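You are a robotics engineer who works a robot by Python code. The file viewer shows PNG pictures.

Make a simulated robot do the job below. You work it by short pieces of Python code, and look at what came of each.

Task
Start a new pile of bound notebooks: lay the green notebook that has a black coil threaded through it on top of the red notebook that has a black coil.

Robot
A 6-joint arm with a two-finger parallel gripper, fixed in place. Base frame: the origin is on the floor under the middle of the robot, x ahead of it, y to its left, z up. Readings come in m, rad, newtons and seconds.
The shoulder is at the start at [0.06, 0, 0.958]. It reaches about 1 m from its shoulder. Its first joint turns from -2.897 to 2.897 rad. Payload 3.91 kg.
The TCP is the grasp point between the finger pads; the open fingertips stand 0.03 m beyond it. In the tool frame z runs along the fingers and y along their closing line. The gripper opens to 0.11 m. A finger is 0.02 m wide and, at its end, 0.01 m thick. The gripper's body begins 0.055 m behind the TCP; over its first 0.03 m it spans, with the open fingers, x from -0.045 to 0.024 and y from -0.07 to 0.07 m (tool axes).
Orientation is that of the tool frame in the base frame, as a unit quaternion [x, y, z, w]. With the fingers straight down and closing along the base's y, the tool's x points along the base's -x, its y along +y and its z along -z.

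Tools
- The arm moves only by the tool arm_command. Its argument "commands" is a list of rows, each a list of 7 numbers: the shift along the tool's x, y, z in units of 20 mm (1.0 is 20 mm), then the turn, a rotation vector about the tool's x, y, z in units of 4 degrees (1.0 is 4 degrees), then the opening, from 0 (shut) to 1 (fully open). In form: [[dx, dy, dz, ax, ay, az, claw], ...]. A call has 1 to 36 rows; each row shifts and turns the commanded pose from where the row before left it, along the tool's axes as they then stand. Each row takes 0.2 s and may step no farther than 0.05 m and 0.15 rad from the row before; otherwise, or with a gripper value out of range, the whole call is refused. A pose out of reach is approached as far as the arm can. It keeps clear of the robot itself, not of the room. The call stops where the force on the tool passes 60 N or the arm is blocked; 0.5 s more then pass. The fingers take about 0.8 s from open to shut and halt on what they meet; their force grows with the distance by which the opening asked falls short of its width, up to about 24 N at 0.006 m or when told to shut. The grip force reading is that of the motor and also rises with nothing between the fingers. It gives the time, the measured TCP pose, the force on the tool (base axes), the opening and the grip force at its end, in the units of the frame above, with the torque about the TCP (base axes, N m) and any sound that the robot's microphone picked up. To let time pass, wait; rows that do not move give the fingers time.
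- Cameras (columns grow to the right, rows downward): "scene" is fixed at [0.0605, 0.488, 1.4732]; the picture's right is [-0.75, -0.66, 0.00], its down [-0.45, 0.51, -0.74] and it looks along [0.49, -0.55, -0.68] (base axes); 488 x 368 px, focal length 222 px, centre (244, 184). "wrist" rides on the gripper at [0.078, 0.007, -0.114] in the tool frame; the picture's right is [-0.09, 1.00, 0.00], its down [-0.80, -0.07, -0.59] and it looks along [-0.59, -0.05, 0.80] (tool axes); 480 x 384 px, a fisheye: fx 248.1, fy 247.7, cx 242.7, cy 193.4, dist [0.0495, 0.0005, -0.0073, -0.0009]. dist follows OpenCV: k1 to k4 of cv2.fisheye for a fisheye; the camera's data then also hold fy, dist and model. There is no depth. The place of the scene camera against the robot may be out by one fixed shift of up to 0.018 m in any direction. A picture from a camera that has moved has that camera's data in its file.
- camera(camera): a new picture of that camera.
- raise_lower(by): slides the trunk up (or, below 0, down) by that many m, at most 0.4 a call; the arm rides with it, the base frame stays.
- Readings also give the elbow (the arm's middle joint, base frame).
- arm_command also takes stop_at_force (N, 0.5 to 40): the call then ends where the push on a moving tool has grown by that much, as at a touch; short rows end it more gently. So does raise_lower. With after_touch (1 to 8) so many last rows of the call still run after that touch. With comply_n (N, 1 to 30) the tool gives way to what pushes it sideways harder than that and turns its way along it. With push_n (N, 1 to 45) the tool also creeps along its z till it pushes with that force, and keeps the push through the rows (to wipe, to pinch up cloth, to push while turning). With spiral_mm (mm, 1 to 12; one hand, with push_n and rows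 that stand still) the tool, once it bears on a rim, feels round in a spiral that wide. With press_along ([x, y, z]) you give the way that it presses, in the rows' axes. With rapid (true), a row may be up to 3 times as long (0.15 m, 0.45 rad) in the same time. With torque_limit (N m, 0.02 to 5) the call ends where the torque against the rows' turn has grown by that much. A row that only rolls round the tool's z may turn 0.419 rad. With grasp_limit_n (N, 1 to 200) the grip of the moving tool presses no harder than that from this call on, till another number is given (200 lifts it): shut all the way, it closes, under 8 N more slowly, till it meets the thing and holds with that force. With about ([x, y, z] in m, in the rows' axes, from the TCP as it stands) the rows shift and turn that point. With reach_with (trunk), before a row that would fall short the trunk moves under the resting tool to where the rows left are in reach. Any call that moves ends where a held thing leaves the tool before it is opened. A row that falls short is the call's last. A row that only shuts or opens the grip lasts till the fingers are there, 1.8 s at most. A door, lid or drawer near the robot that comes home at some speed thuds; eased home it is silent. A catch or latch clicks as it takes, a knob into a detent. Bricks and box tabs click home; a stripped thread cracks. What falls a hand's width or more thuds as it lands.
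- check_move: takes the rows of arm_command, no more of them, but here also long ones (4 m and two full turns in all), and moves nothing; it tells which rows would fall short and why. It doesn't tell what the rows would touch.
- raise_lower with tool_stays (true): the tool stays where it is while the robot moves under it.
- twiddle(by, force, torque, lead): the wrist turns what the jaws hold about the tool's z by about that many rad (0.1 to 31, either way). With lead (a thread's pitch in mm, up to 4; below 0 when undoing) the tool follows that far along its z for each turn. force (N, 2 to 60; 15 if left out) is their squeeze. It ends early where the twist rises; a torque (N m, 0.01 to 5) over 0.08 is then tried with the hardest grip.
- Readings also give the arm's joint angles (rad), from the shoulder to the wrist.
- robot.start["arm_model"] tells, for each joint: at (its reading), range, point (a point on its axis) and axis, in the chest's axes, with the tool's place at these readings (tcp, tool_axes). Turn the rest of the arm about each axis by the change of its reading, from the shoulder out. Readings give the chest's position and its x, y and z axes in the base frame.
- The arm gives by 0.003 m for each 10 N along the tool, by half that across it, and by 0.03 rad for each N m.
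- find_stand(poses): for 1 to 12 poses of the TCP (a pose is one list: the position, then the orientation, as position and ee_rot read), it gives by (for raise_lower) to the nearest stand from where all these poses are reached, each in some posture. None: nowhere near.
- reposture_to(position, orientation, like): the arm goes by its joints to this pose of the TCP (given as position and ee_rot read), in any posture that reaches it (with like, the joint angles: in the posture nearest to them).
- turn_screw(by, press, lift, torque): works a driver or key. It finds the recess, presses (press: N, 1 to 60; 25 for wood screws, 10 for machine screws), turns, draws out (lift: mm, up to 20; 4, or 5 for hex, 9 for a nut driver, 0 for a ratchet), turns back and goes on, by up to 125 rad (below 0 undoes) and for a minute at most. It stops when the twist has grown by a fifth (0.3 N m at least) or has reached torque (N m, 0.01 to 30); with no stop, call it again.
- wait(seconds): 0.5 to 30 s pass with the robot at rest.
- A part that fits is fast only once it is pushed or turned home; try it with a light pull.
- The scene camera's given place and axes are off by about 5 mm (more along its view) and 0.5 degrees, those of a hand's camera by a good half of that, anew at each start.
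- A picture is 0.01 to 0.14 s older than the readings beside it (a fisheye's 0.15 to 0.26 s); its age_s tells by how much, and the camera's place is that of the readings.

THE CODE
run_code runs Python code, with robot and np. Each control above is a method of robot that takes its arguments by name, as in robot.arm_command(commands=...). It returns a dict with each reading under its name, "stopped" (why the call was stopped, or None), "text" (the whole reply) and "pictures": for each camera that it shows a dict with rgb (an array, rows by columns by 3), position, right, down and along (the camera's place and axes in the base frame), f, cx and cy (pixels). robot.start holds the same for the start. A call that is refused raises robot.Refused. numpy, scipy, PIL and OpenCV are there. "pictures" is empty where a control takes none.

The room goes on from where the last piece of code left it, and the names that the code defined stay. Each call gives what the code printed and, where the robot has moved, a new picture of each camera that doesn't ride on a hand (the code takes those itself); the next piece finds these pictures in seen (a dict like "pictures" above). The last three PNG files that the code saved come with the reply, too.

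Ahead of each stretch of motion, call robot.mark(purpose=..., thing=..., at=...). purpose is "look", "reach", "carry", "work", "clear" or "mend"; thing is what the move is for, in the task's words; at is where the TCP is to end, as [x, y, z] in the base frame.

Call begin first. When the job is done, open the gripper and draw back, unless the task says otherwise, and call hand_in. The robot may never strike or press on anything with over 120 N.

Request:
begin()

```text
The code runs in /workdir/runs/start0.
t: 0.0
position: [0.3584, -0.3289, 1.0354]
ee_rot: [0.0, 1.0, 0.0, -0.001]
wrist_force: [-0.4, -0.4, -0.1]
ft_torque: [-0.01, -0.02, 0.01]
gripper_width: 0.1101
grasp_force: 0.0
joint angles: [0.684, 0.356, 0.0, 1.463, 0.0, 1.323, -0.684]
elbow: [0.1405, -0.0658, 1.3763]
trunk travel left (down, up): [-0.373, 0.167]
chest position: [0.001, -0.0006, 0.9582]
chest axes: [[1.0, -0.0002, -0.0004], [0.0002, 1.0, 0.0009], [0.0004, -0.0009, 1.0]]
at 0 s; pictures: scene
```

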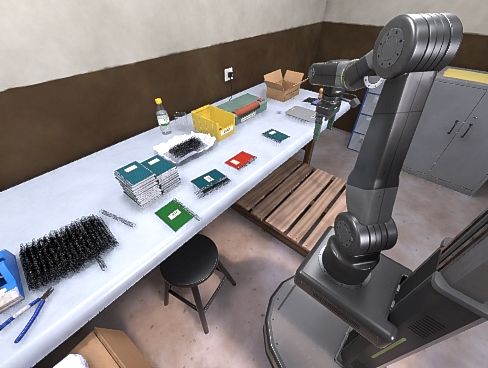

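```python
from PIL import Image
import cv2
print(robot.start.keys())
print(robot.start['arm_model'])
s=robot.camera(camera='scene')['pictures']['scene']
w=robot.camera(camera='wrist')['pictures']['wrist']
for p in (s,w):
    print({k:v for k,v in p.items() if k!='rgb'})
Image.fromarray(s['rgb']).resize((488*3,368*3),Image.LANCZOS).save('s.png')
Image.fromarray(s['rgb']).crop((100,100,320,250)).resize((220*6,150*6),Image.LANCZOS).save('s2.png')
Image.fromarray(w['rgb']).resize((480*3,384*3),Image.LANCZOS).save('w.png')
```

```text
dict_keys(['stopped', 'text', 't', 'position', 'ee_rot', 'wrist_force', 'ft_torque', 'gripper_width', 'grasp_force', 'joint angles', 'elbow', 'trunk travel left (down, up)', 'chest position', 'chest axes', 'pictures', 'arm_model'])
{'at': [0.68504, 0.35535, 0.0, 1.46293, 0.0, 1.32331, -0.68469], 'range': [[-2.86234, 2.86234], [-1.46608, 2.05949], [0.0, 0.0], [0.03491, 2.6529], [-2.86234, 2.86234], [-2.00713, 2.00713], [-3.00197, 3.00197]], 'point': [[0.0597, 0.0007, -0.1799], [0.0596, 0.0008, 0.0001], [0.0943, -0.0274, 0.1211], [0.1389, -0.0638, 0.4208], [0.216, -0.1267, 0.3442], [0.3586, -0.3274, 0.2844], [0.3587, -0.3274, 0.2144]], 'axis': [[0.0004, -0.0009, -1.0], [0.6326, 0.7744, -0.0004], [0.0, 0.0, 0.0], [0.6326, 0.7744, -0.0004], [0.7509, -0.6136, -0.2441], [0.6326, 0.7745, -0.0005], [0.0004, -0.0009, -1.0]], 'slides': [False, False, False, False, False, False, False], 'tcp': [0.3587, -0.3276, 0.0794], 'tool_axes': [[-1.0, 0.0002, -0.0004], [0.0002, 1.0, -0.0009], [0.0004, -0.0009, -1.0]]}
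{'position': array([0.0605, 0.488 , 1.4732]), 'right': array([-0.7507, -0.6607,  0.    ]), 'down': array([-0.4465,  0.5073, -0.737 ]), 'along': array([ 0.4869, -0.5533, -0.6759]), 'f': 221.6, 'cx': 244.0, 'cy': 184.0, 'age_s': 0.082}
{'position': array([ 0.2829, -0.3229,  1.15  ]), 'right': array([0.0895, 0.996 , 0.001 ]), 'down': array([ 0.801 , -0.0726,  0.5943]), 'along': array([ 0.5919, -0.0524, -0.8043]), 'f': 248.1, 'cx': 242.7, 'cy': 193.4, 'fy': 247.7, 'dist': array([ 0.0495,  0.0005, -0.0073, -0.0009]), 'model': 'fisheye', 'age_s': 0.185}
at 0 s; pictures: s.png, s2.png, w.png
```

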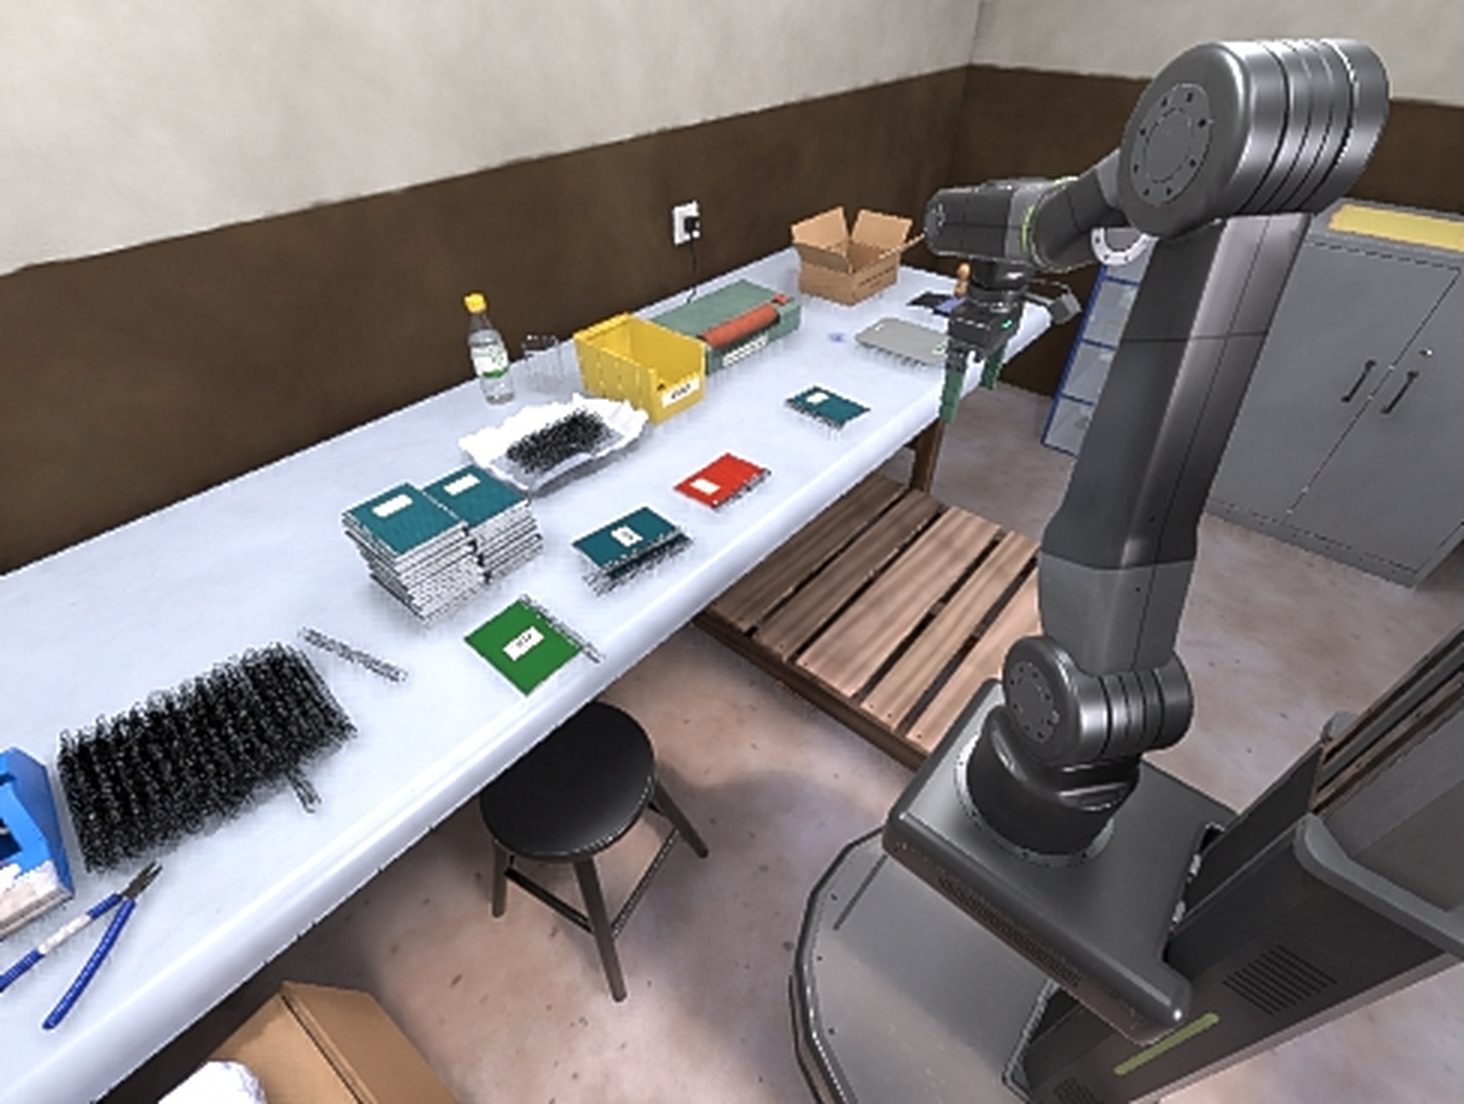

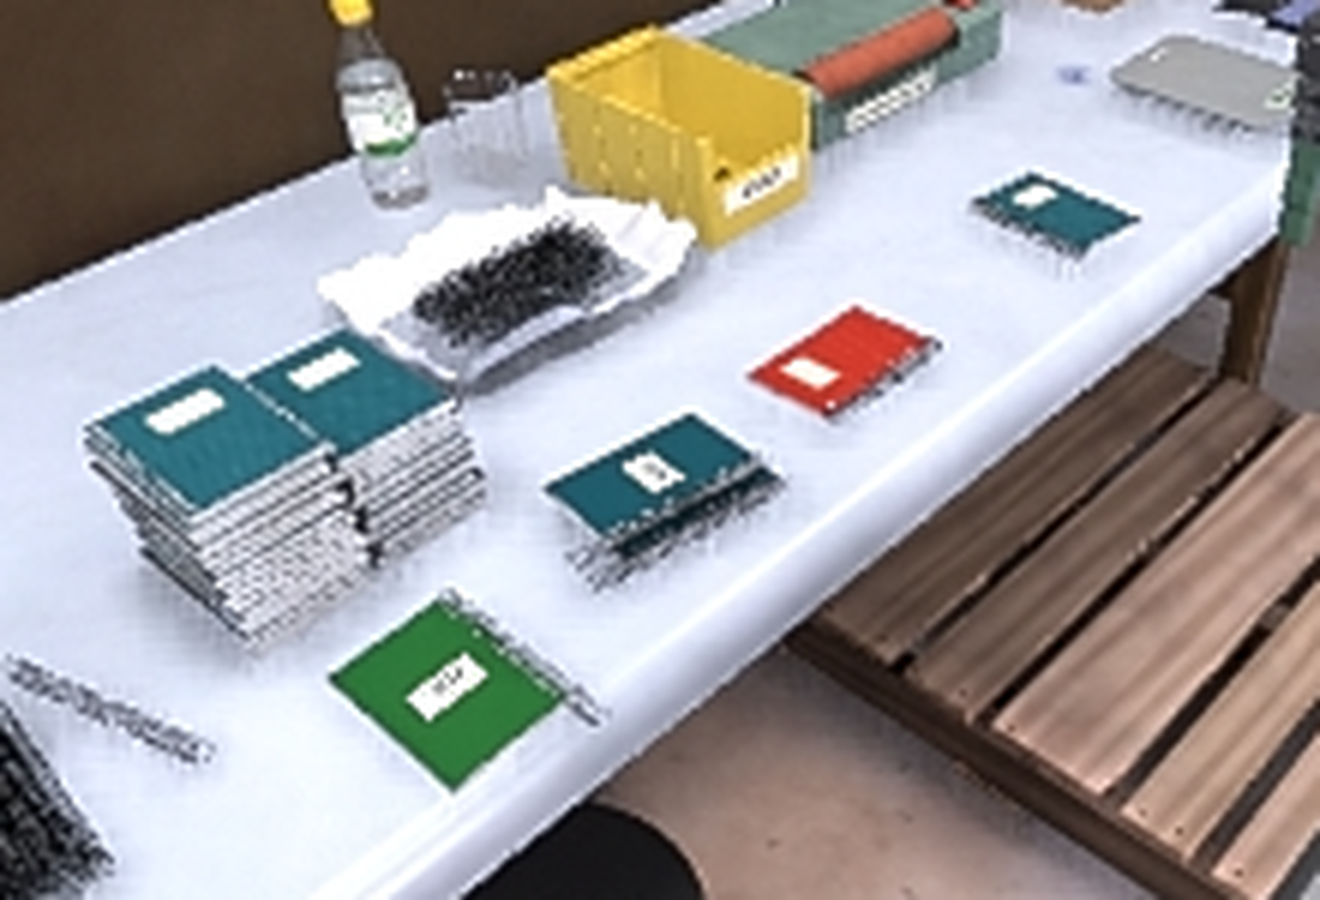

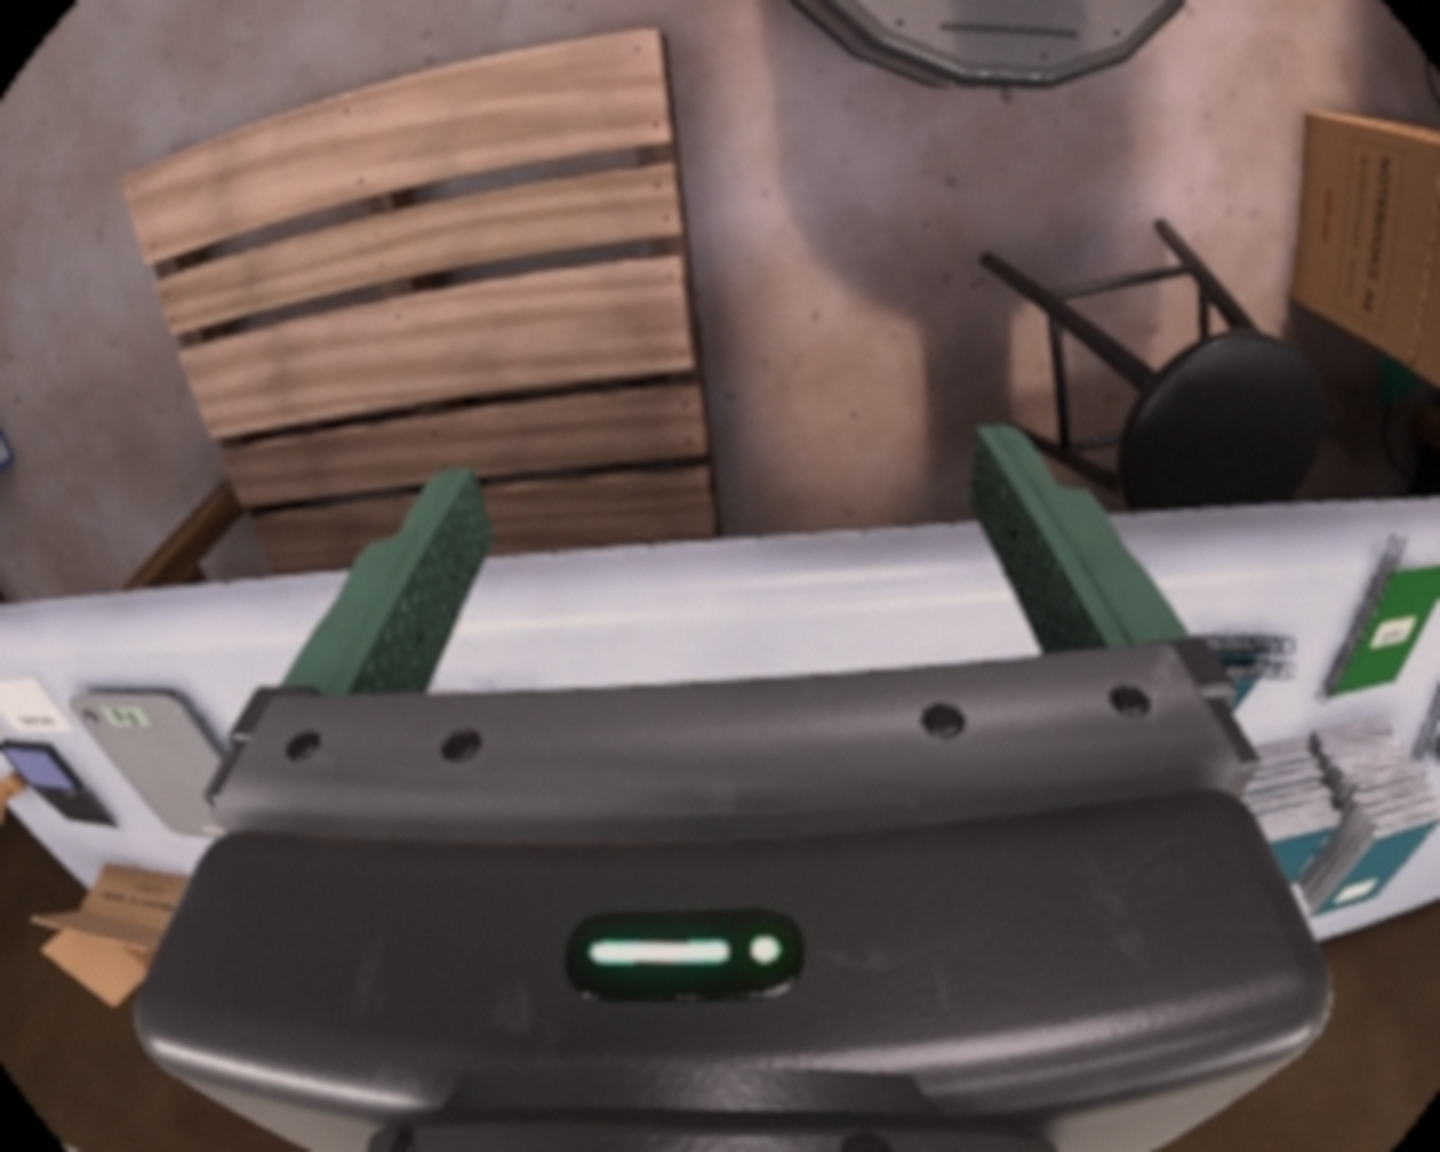

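```python
from scipy.spatial.transform import Rotation as Rot
def ray(p,u,v):
    if p.get('model')=='fisheye':
        K=np.array([[p['f'],0,p['cx']],[0,p['fy'],p['cy']],[0,0,1]])
        x=(u-p['cx'])/p['f']; y=(v-p['cy'])/p['fy']
        td=np.hypot(x,y); t=td; k=p['dist']
        for _ in range(20):
            t=td/(1+k[0]*t**2+k[1]*t**4+k[2]*t**6+k[3]*t**8)
        d=np.array([np.sin(t)*x/max(td,1e-9),np.sin(t)*y/max(td,1e-9),np.cos(t)])
    else:
        d=np.array([(u-p['cx'])/p['f'],(v-p['cy'])/p['f'],1])
    D=d[0]*p['right']+d[1]*p['down']+d[2]*p['along']
    return np.array(p['position']),D/np.linalg.norm(D)
def hit(p,u,v,z):
    o,d=ray(p,u,v); return o+d*(z-o[2])/d[2]
def proj(p,X):
    X=np.asarray(X,float)-p['position']
    x=X@p['right'];y=X@p['down'];z=X@p['along']
    if p.get('model')=='fisheye':
        r=np.hypot(x,y);t=np.arctan2(r,z);k=p['dist']
        td=t*(1+k[0]*t**2+k[1]*t**4+k[2]*t**6+k[3]*t**8)
        return np.stack([p['cx']+p['f']*td*x/np.maximum(r,1e-9),p['cy']+p['fy']*td*y/np.maximum(r,1e-9)],-1)
    return np.stack([p['cx']+p['f']*x/z,p['cy']+p['f']*y/z],-1)
def tri(rays):
    A=np.zeros((3,3));b=np.zeros(3)
    for o,d in rays:
        M=np.eye(3)-np.outer(d,d);A+=M;b+=M@o
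    X=np.linalg.solve(A,b)
    return X,[np.linalg.norm(np.cross(X-o,d)) for o,d in rays]
def avg(cam,n=8):
    ps=[robot.camera(camera=cam)['pictures'][cam] for _ in range(n)]
    p=dict(ps[-1]); p['rgb']=np.mean([q['rgb'].astype(float) for q in ps],0).round().astype(np.uint8)
    print(cam,'noise',np.std([q['rgb'].astype(float) for q in ps],0).mean())
    return p
def zoom(p,box,k,name):
    im=Image.fromarray(p['rgb']).crop(box); im=im.resize((im.width*k,im.height*k),Image.BICUBIC); im.save(name)
s0=avg('scene',4); w0=avg('wrist',4)
zoom(s0,(145,160,245,240),12,'a.png')
zoom(w0,(390,160,480,260),12,'b.png')
zoom(s0,(215,120,305,180),14,'c.png')
```

```text
scene noise 0.6375458442145477
wrist noise 4.1814131127982685
at 0 s; pictures: a.png, b.png, c.png
```

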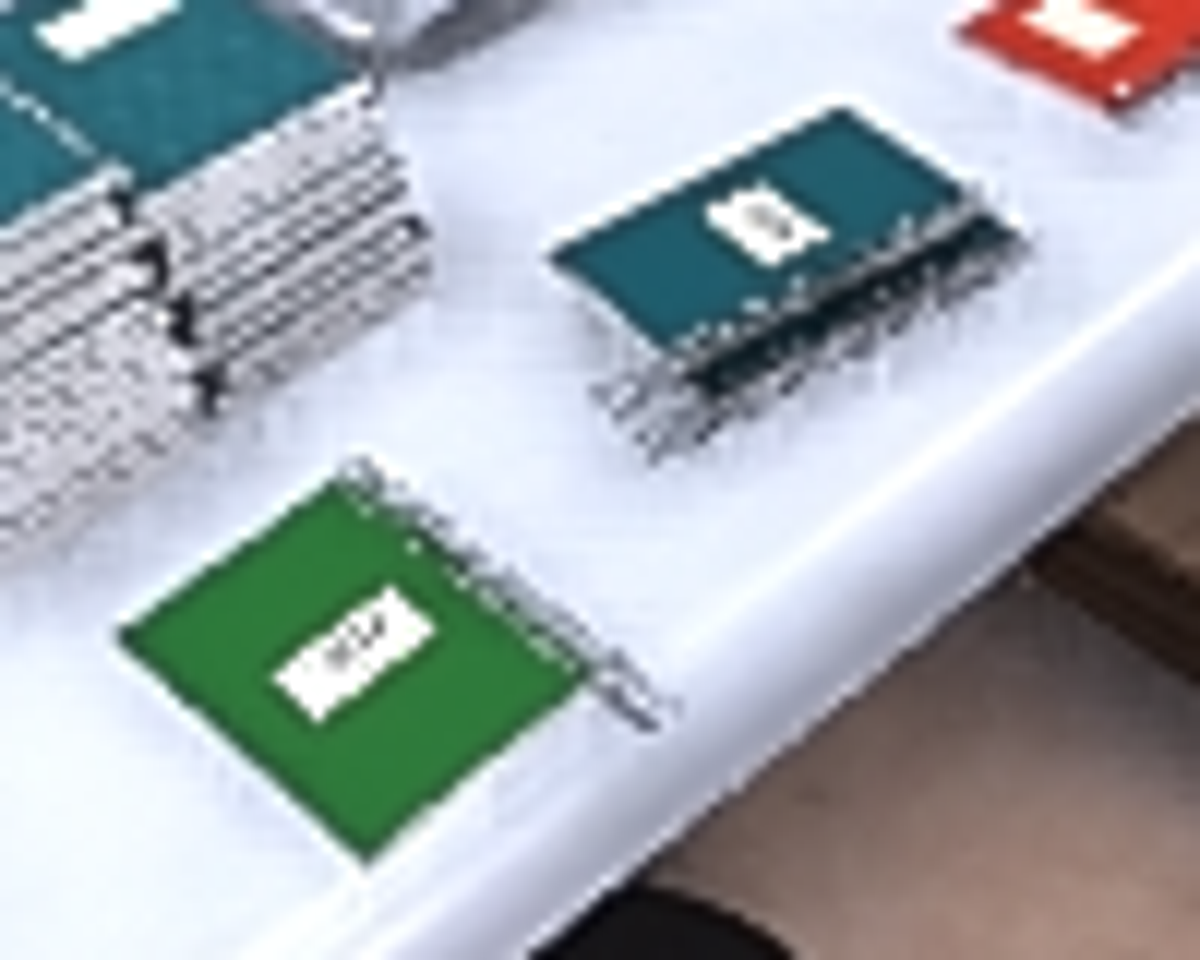

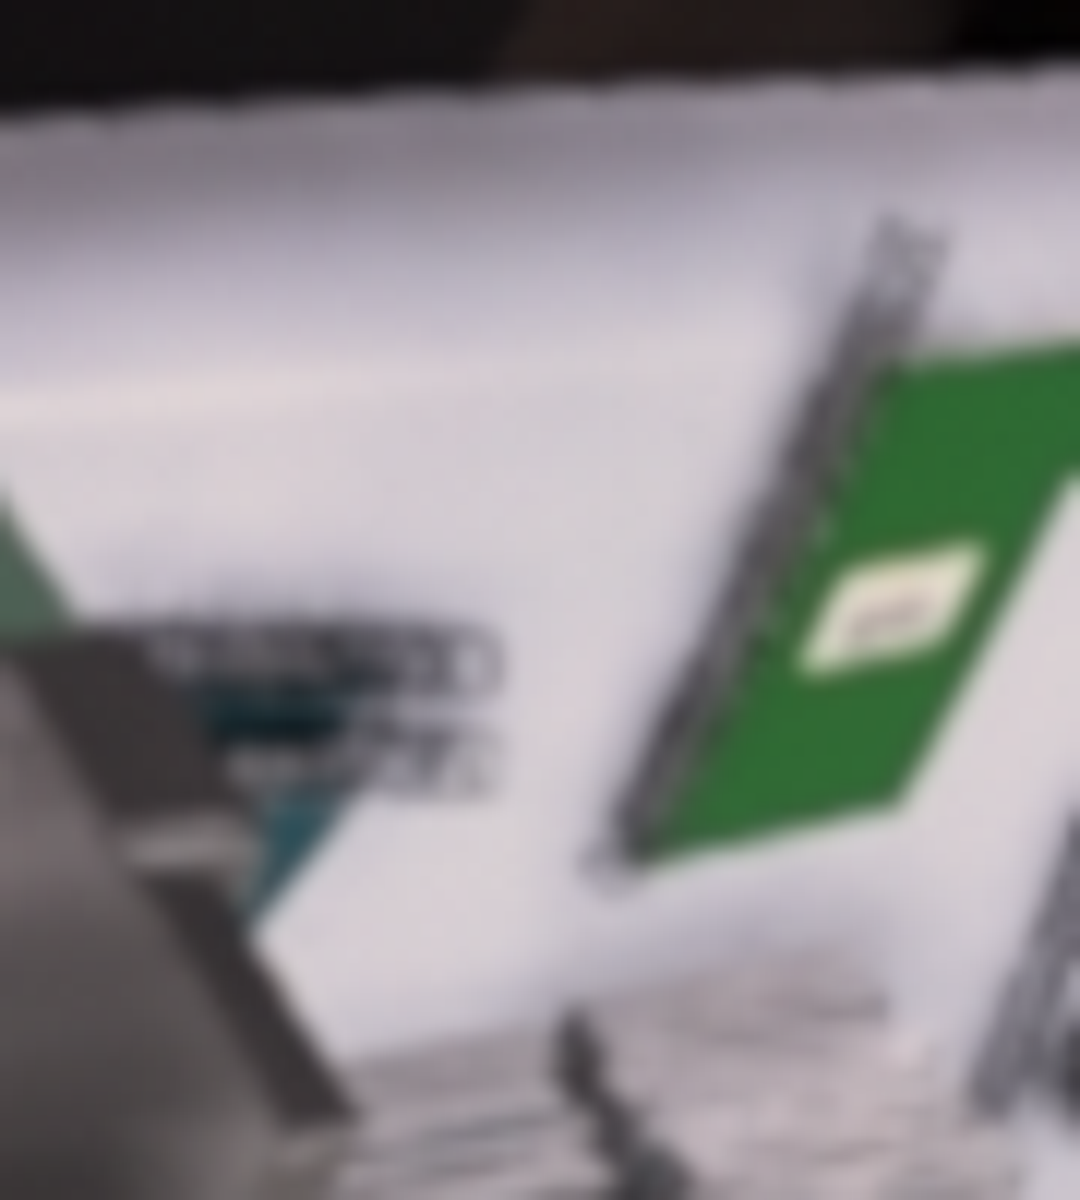

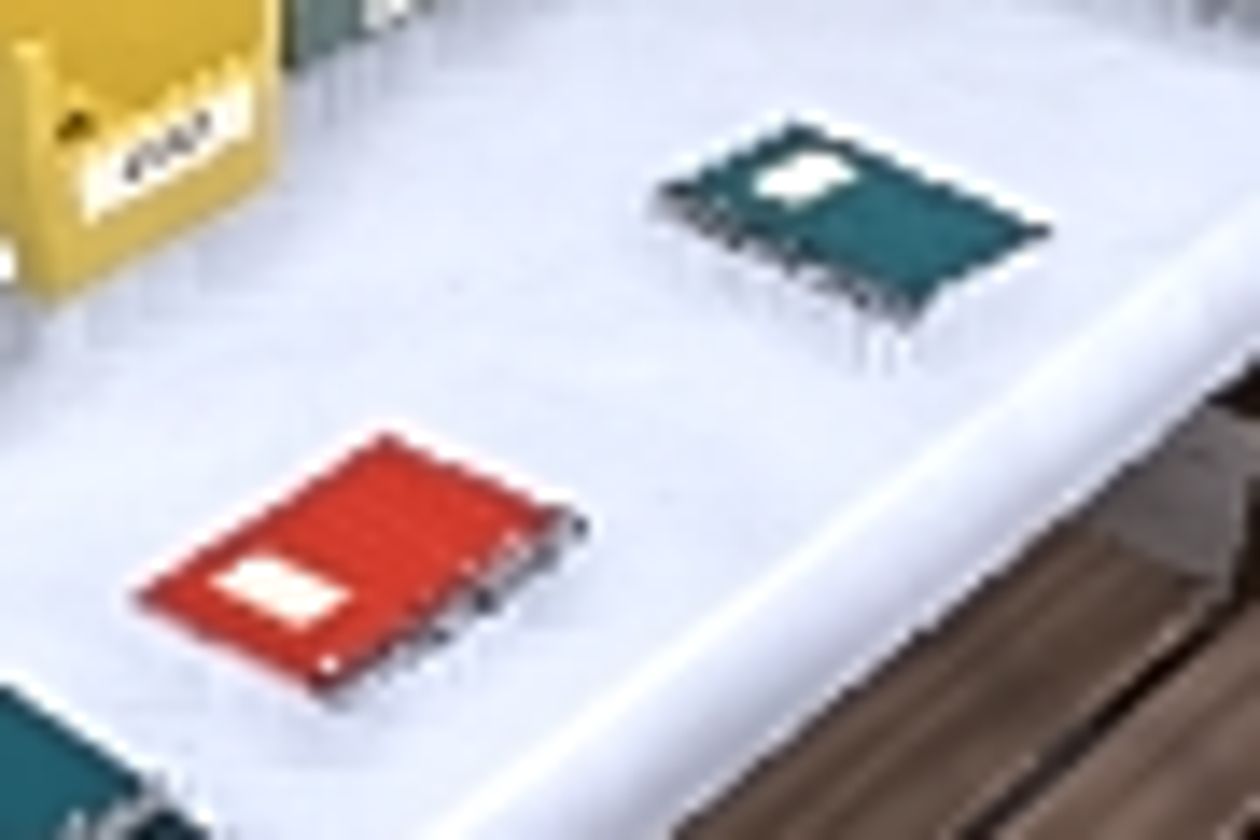

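```python
def zp(box,k,x,y): return (box[0]+x/k-0.5, box[1]+y/k-0.5)
A=lambda x,y:zp((145,160),12,x,y); B=lambda x,y:zp((390,160),12,x,y); C=lambda x,y:zp((215,120),14,x,y)
for off in (0,0.5):
  for a,b in [((113,635),(900,803)),((345,470),(630,868)),((355,655),(893,610)),((590,680),(880,370))]:
    print(off,tri([ray(s0,*(np.array(A(*a))+off)),ray(w0,*(np.array(B(*b))+off))]))
for z in (0.76,0.78,0.8):
    g=np.array([hit(s0,*A(*a),z) for a in [(113,635),(345,470),(595,680),(367,866)]])
    r=np.array([hit(s0,*C(*a),z) for a in [(130,598),(385,430),(575,520),(322,695)]])
    print(z,g.round(3),np.linalg.norm(g-np.roll(g,1,0),axis=1))
    print(r.round(3),np.linalg.norm(r-np.roll(r,1,0),axis=1))
```

```text
0 (array([0.73954671, 0.28537305, 0.76572107]), [np.float64(0.003093560700880115), np.float64(0.0030935607008801755)])
0 (array([0.73991694, 0.18754728, 0.77046543]), [np.float64(0.002536217067533694), np.float64(0.0025362170675338773)])
0 (array([0.66805514, 0.23613496, 0.76851641]), [np.float64(0.004057868257012938), np.float64(0.004057868257013004)])
0 (array([0.59793379, 0.19055541, 0.76923763]), [np.float64(0.003648016087503635), np.float64(0.0036480160875036506)])
0.5 (array([0.73738764, 0.28519251, 0.76697139]), [np.float64(0.0052586134276900506), np.float64(0.005258613427690103)])
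0.5 (array([0.73767975, 0.1874786 , 0.77158664]), [np.float64(0.004723218031289234), np.float64(0.004723218031289343)])
0.5 (array([0.66614143, 0.23607741, 0.7695967 ]), [np.float64(0.006164042318129224), np.float64(0.006164042318129026)])
0.5 (array([0.59625852, 0.19062758, 0.77013886]), [np.float64(0.005702104533162858), np.float64(0.0057021045331630965)])
0.76 [[0.741 0.285 0.76 ]
 [0.746 0.184 0.76 ]
 [0.599 0.187 0.76 ]
 [0.594 0.284 0.76 ]] [0.14663254 0.10070372 0.14743568 0.0974919 ]
[[ 0.769 -0.154  0.76 ]
 [ 0.771 -0.303  0.76 ]
 [ 0.674 -0.305  0.76 ]
 [ 0.674 -0.159  0.76 ]] [0.09495923 0.14896118 0.09787071 0.14654175]
0.78 [[0.722 0.29  0.78 ]
 [0.727 0.193 0.78 ]
 [0.584 0.195 0.78 ]
 [0.579 0.29  0.78 ]] [0.14252058 0.09787972 0.1433012  0.09475797]
[[ 0.749 -0.136  0.78 ]
 [ 0.752 -0.28   0.78 ]
 [ 0.656 -0.283  0.78 ]
 [ 0.657 -0.14   0.78 ]] [0.09229632 0.14478391 0.09512616 0.14243233]
0.8 [[0.703 0.296 0.8  ]
 [0.708 0.201 0.8  ]
 [0.569 0.204 0.8  ]
 [0.564 0.295 0.8  ]] [0.13840861 0.09505573 0.13916672 0.09202404]
[[ 0.729 -0.118  0.8  ]
 [ 0.732 -0.258  0.8  ]
 [ 0.639 -0.261  0.8  ]
 [ 0.64  -0.122  0.8  ]] [0.08963342 0.14060665 0.09238161 0.13832292]
at 0 s; pictures: none, as the robot has not moved
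```

```python
state={'r':robot.start}
def pose():
    r=state['r']; return np.array(r['position'],float),Rot.from_quat(r['ee_rot'])
def Rdown(yaw=0):
    return Rot.from_euler('z',yaw)*Rot.from_quat([0,1,0,0])
def rows_from(poses,p0=None,R0=None):
    if p0 is None: p0,R0=pose()
    rows=[]
    for p,R,g in poses:
        d=R0.inv().apply(np.array(p)-p0)/0.02
        a=(R0.inv()*R).as_rotvec()/np.radians(4)
        rows.append([*map(float,d),*map(float,a),float(g)]); p0=np.array(p,float);R0=R
    return rows
def line(p1,R1,g,step=0.04,p0=None,R0=None,n=None):
    if p0 is None: p0,R0=pose()
    p1=np.array(p1,float); rv=(R0.inv()*R1).as_rotvec()
    if n is None: n=int(max(1,np.ceil(np.linalg.norm(p1-p0)/step),np.ceil(np.linalg.norm(rv)/0.12)))
    return [(p0+(p1-p0)*t,R0*Rot.from_rotvec(rv*t),g) for t in np.arange(1,n+1)/n]
def go(poses,**kw):
    r=robot.arm_command(commands=rows_from(poses),**kw); state['r']=r
    print(r['text']); return r
robot.mark(purpose='reach',thing='green notebook with a black coil',at=[0.665,0.236,0.90])
r=go(line([0.58,-0.12,0.97],Rdown(),1,step=0.045))
w1=avg('wrist',8)
r=go(line([0.665,0.236,0.90],Rdown(),1,step=0.045))
w2=avg('wrist',8)
zoom(w1,(0,0,480,384),3,'a.png');zoom(w2,(0,0,480,384),3,'b.png')
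```

```text
t: 2.5
position: [0.5793, -0.1204, 0.9684]
ee_rot: [0.0, 1.0, 0.0, -0.002]
wrist_force: [0.4, -0.3, -0.8]
ft_torque: [0.0, 0.04, -0.06]
gripper_width: 0.1101
grasp_force: 0.1
joint angles: [0.105, 0.607, 0.0, 1.295, 0.002, 1.237, -0.105]
elbow: [0.2659, -0.0218, 1.3409]
joints allow a turn about the tool's z of: [2.967, -2.793]
trunk travel left (down, up): [-0.373, 0.167]
chest position: [0.0013, -0.0001, 0.9575]
chest axes: [[1.0, 0.0001, -0.0012], [-0.0001, 1.0, 0.0003], [0.0012, -0.0003, 1.0]]
wrist noise 5.6684770774128195
t: 5.3
position: [0.6686, 0.2356, 0.9013]
ee_rot: [0.001, 1.0, 0.001, 0.001]
wrist_force: [0.7, -0.3, -0.4]
ft_torque: [-0.03, -0.01, -0.02]
gripper_width: 0.1101
grasp_force: 0.1
joint angles: [-0.469, 0.929, 0.0, 0.92, 0.0, 1.288, 0.471]
elbow: [0.3409, 0.1408, 1.2561]
joints allow a turn about the tool's z of: [2.443, -3.491]
trunk travel left (down, up): [-0.373, 0.167]
chest position: [0.0004, 0.0004, 0.9585]
chest axes: [[1.0, 0.0001, -0.0016], [-0.0001, 1.0, -0.0009], [0.0016, 0.0009, 1.0]]
wrist noise 5.8837344932687925
at 5 s; pictures: scene, a.png, b.png
```

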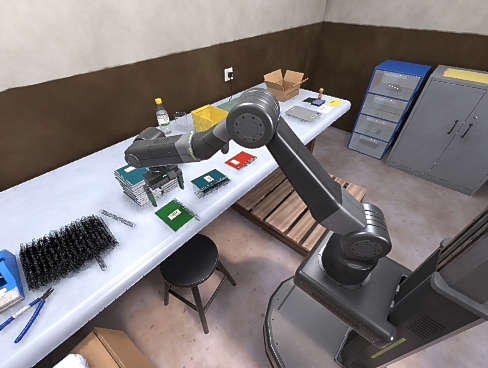

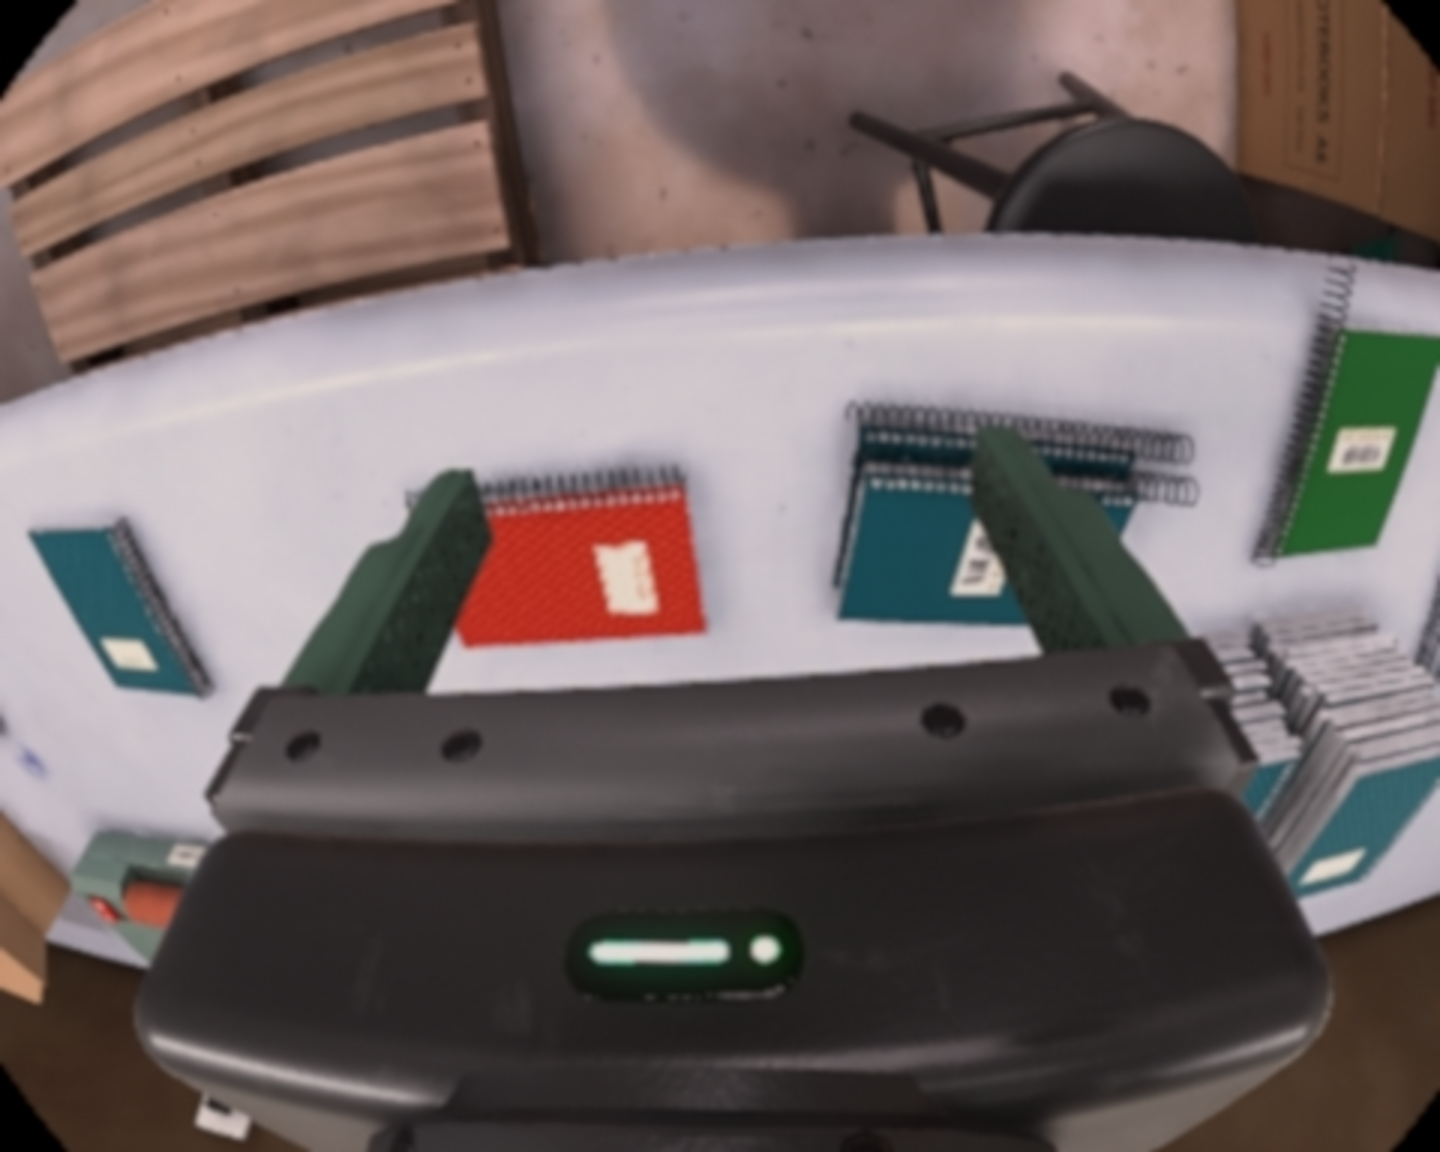

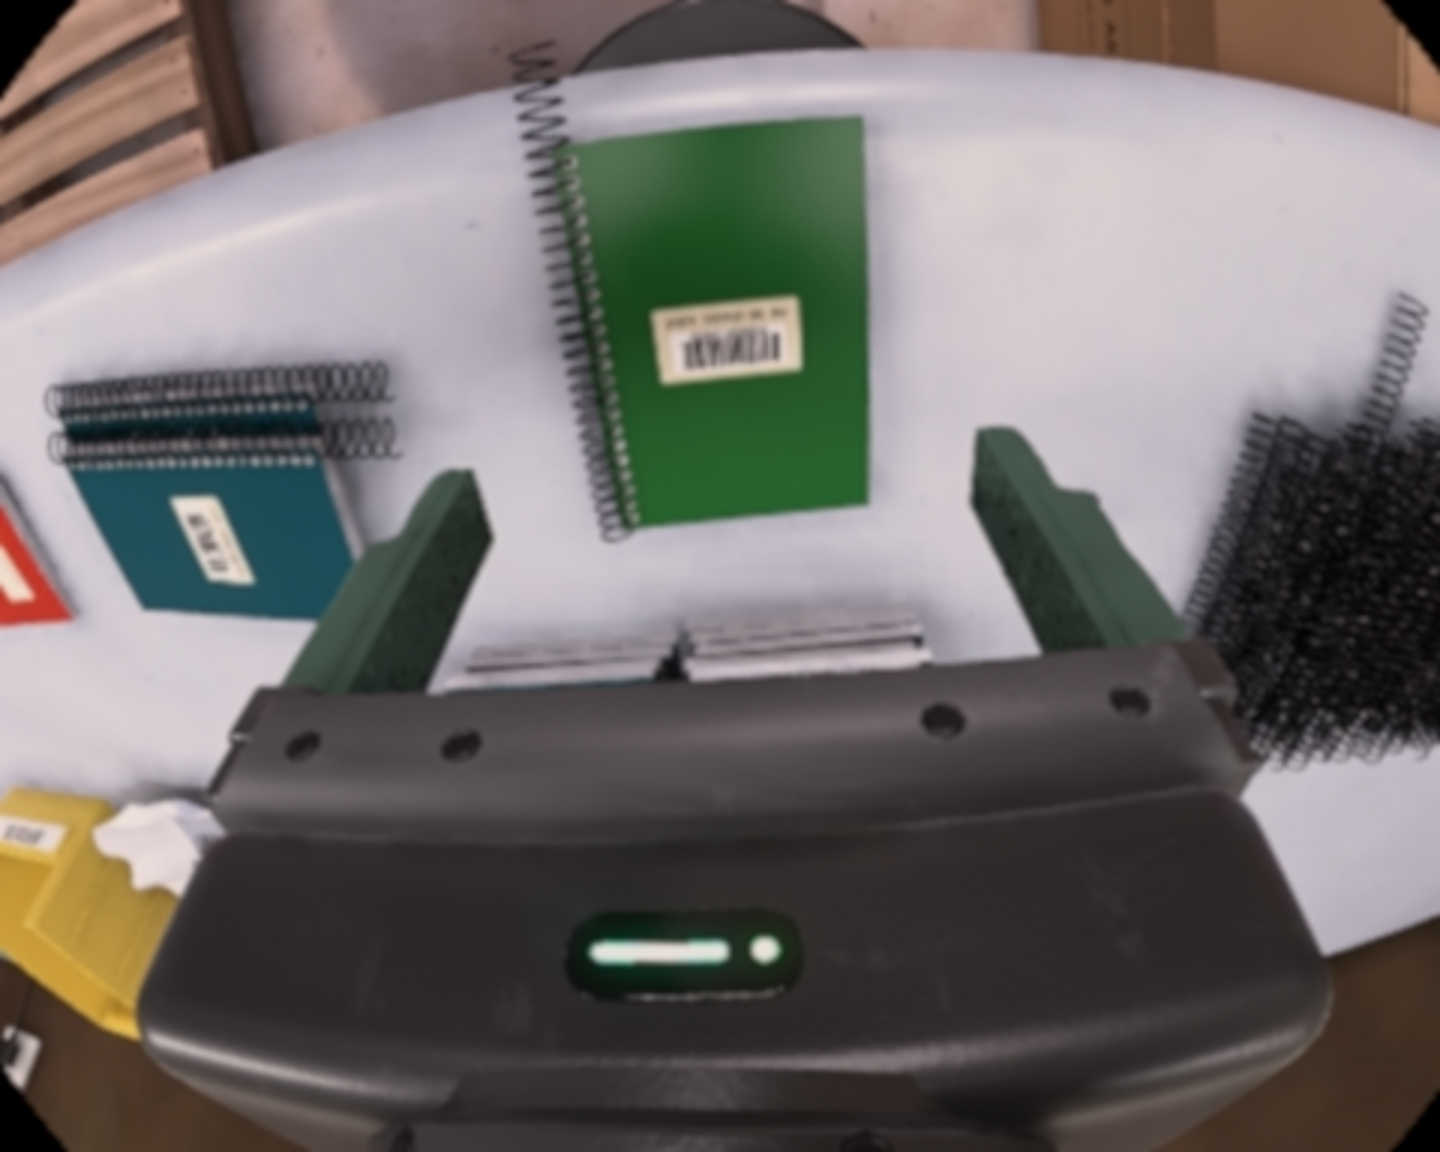

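```python
w2=avg('wrist',24)
for p in (w1,w2): print({k:v for k,v in p.items() if k in('position','right','down','along')})
zoom(w2,(150,0,310,200),7,'a.png')
zoom(w1,(400,70,480,200),10,'b.png')
zoom(w1,(120,140,250,230),10,'c.png')
```

```text
wrist noise 4.525173966175946
{'position': array([ 0.5008, -0.1141,  1.0831]), 'right': array([0.0896, 0.996 , 0.0014]), 'down': array([ 0.8015, -0.073 ,  0.5936]), 'along': array([ 0.5912, -0.0522, -0.8048])}
{'position': array([0.5907, 0.2428, 1.0155]), 'right': array([0.0888, 0.9961, 0.0011]), 'down': array([ 0.7992, -0.0719,  0.5968]), 'along': array([ 0.5945, -0.0521, -0.8024])}
at 5 s; pictures: a.png, b.png, c.png
```

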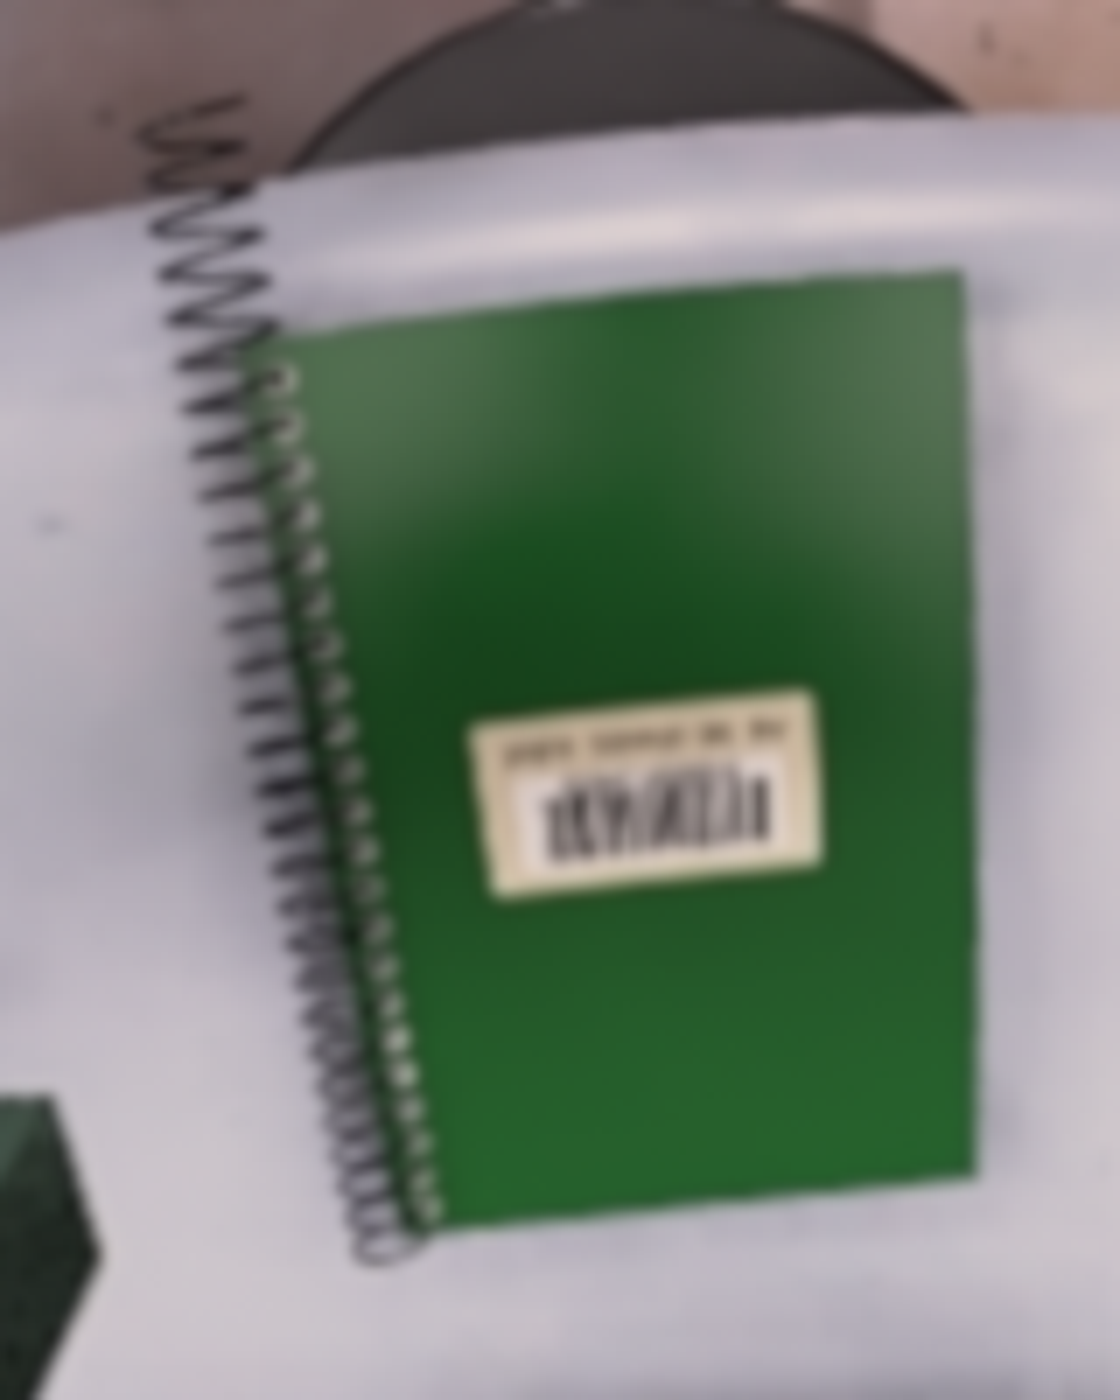

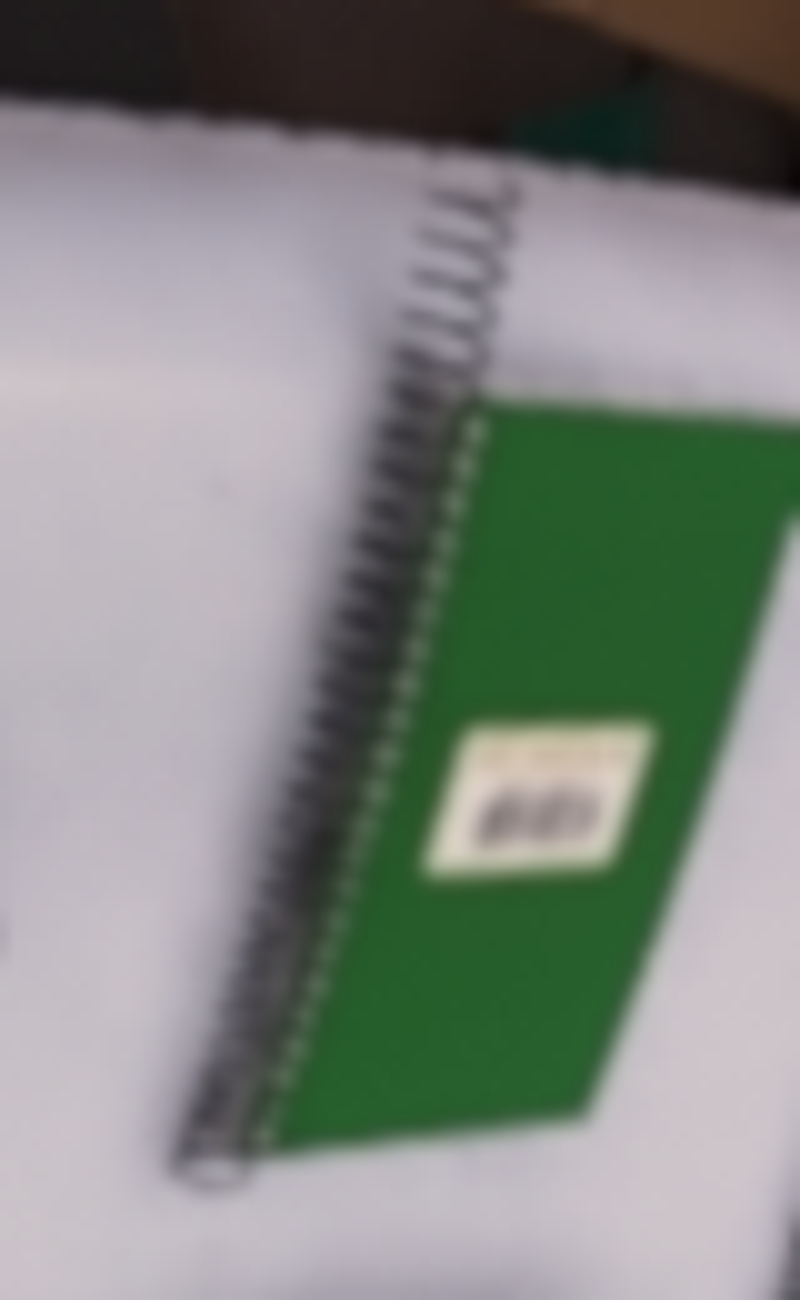

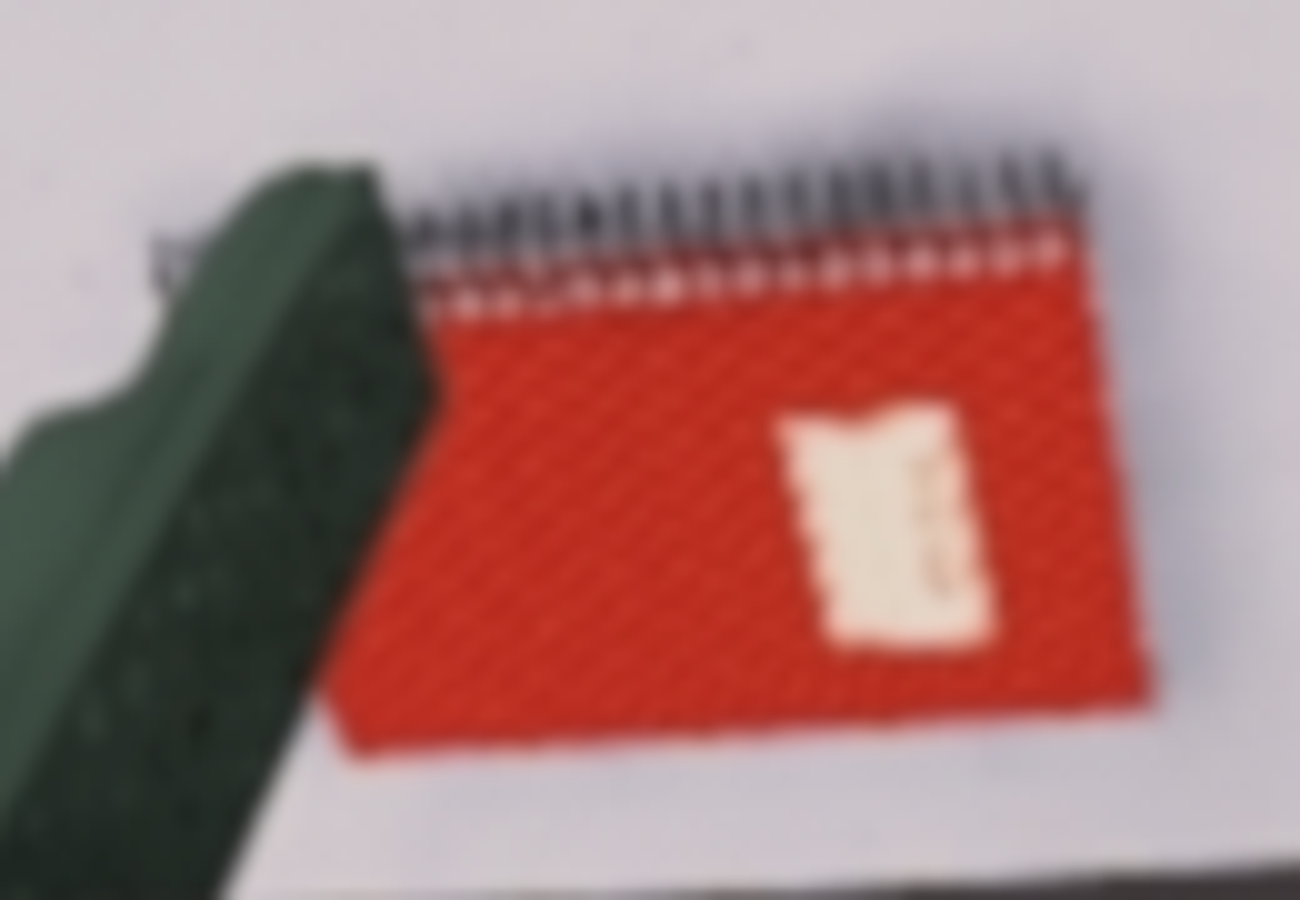

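```python
A=lambda x,y:zp((150,0),7,x,y); B=lambda x,y:zp((400,70),10,x,y); C=lambda x,y:zp((120,140),10,x,y); W0=lambda x,y:zp((390,160),12,x,y)
pairs=[((470,722),(465,724),(845,562)),((814,687),(657,721),(990,540)),((824,864),(612,868),(940,647)),((494,902),(421,880),(797,676)),((979,1177),(588,1116),(900,803)),((50,523),(220,487),None)]
for off in (0,0.5):
  for a,b,c in pairs:
    X,e=tri([ray(w2,*(np.array(A(*a))+off)),ray(w1,*(np.array(B(*b))+off))]); print(off,X.round(4),np.round(e,4),end=' ')
    if c: X,e=tri([ray(w2,*(np.array(A(*a))+off)),ray(w0,*(np.array(W0(*c))+off))]); print(X.round(4),np.round(e,4))
    else: print()
def top(p,z,xr,yr,res=0.0002,name=None,grid=0.01):
    xs=np.arange(xr[0],xr[1],res); ys=np.arange(yr[0],yr[1],res)
    X,Y=np.meshgrid(xs,ys,indexing='ij')
    uv=proj(p,np.stack([X,Y,np.full_like(X,z)],-1)).astype(np.float32)
    im=cv2.remap(p['rgb'],uv[...,0],uv[...,1],cv2.INTER_CUBIC)
    raw=im.copy()
    for x in np.arange(np.ceil(xr[0]/grid-1e-6),xr[1]/grid)*grid:
        i=int(round((x-xr[0])/res)); cv2.line(im,(0,i),(12,i),(255,255,0),1); cv2.putText(im,'%.2f'%x,(14,i+4),0,0.4,(0,0,255),1)
        for y in np.arange(np.ceil(yr[0]/grid-1e-6),yr[1]/grid)*grid:
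            j=int(round((y-yr[0])/res)); cv2.circle(im,(j,i),1,(255,255,0),-1)
    for y in np.arange(np.ceil(yr[0]/grid-1e-6),yr[1]/grid)*grid:
        j=int(round((y-yr[0])/res)); cv2.line(im,(j,0),(j,12),(255,255,0),1); cv2.putText(im,'%.2f'%y,(j-14,24),0,0.4,(0,0,255),1)
    if name: Image.fromarray(im).save(name)
    return raw
top(w2,0.768,(0.53,0.78),(0.15,0.32),name='a.png');
top(w1,0.768,(0.53,0.78),(0.15,0.32),name='b.png');
top(w1,0.768,(0.62,0.80),(-0.33,-0.10),name='c.png');
```

```text
0 [0.6557 0.2114 0.7713] [0.0011 0.0011] [0.6564 0.2113 0.7699] [0.0009 0.0009]
0 [0.6547 0.2603 0.7714] [0.0013 0.0013] [0.6554 0.2606 0.7705] [0.0009 0.0009]
0 [0.6826 0.2602 0.7724] [0.0003 0.0003] [0.6836 0.2599 0.7722] [0.0007 0.0007]
0 [0.6841 0.2112 0.7725] [0.0004 0.0004] [0.6852 0.2108 0.7725] [0.0006 0.0006]
0 [0.7399 0.2841 0.7698] [0.0005 0.0005] [0.7412 0.2843 0.7684] [0.0001 0.0001]
0 [0.6195 0.153  0.7613] [0.0012 0.0012] 
0.5 [0.6561 0.2119 0.7723] [0.0011 0.0011] [0.6566 0.212  0.7717] [0.0008 0.0008]
0.5 [0.655  0.2607 0.7726] [0.0012 0.0012] [0.6555 0.2609 0.7726] [0.0009 0.0009]
0.5 [0.6828 0.2606 0.7736] [0.0002 0.0002] [0.6835 0.2602 0.7743] [0.0008 0.0008]
0.5 [0.6844 0.2117 0.7735] [0.0003 0.0003] [0.6852 0.2114 0.7743] [0.0008 0.0008]
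0.5 [0.74   0.2844 0.7711] [0.0003 0.0003] [0.7408 0.2845 0.7707] [0.0002 0.0002]
0.5 [0.62   0.1536 0.762 ] [0.0012 0.0012]
at 5 s; pictures: a.png, b.png, c.png
```

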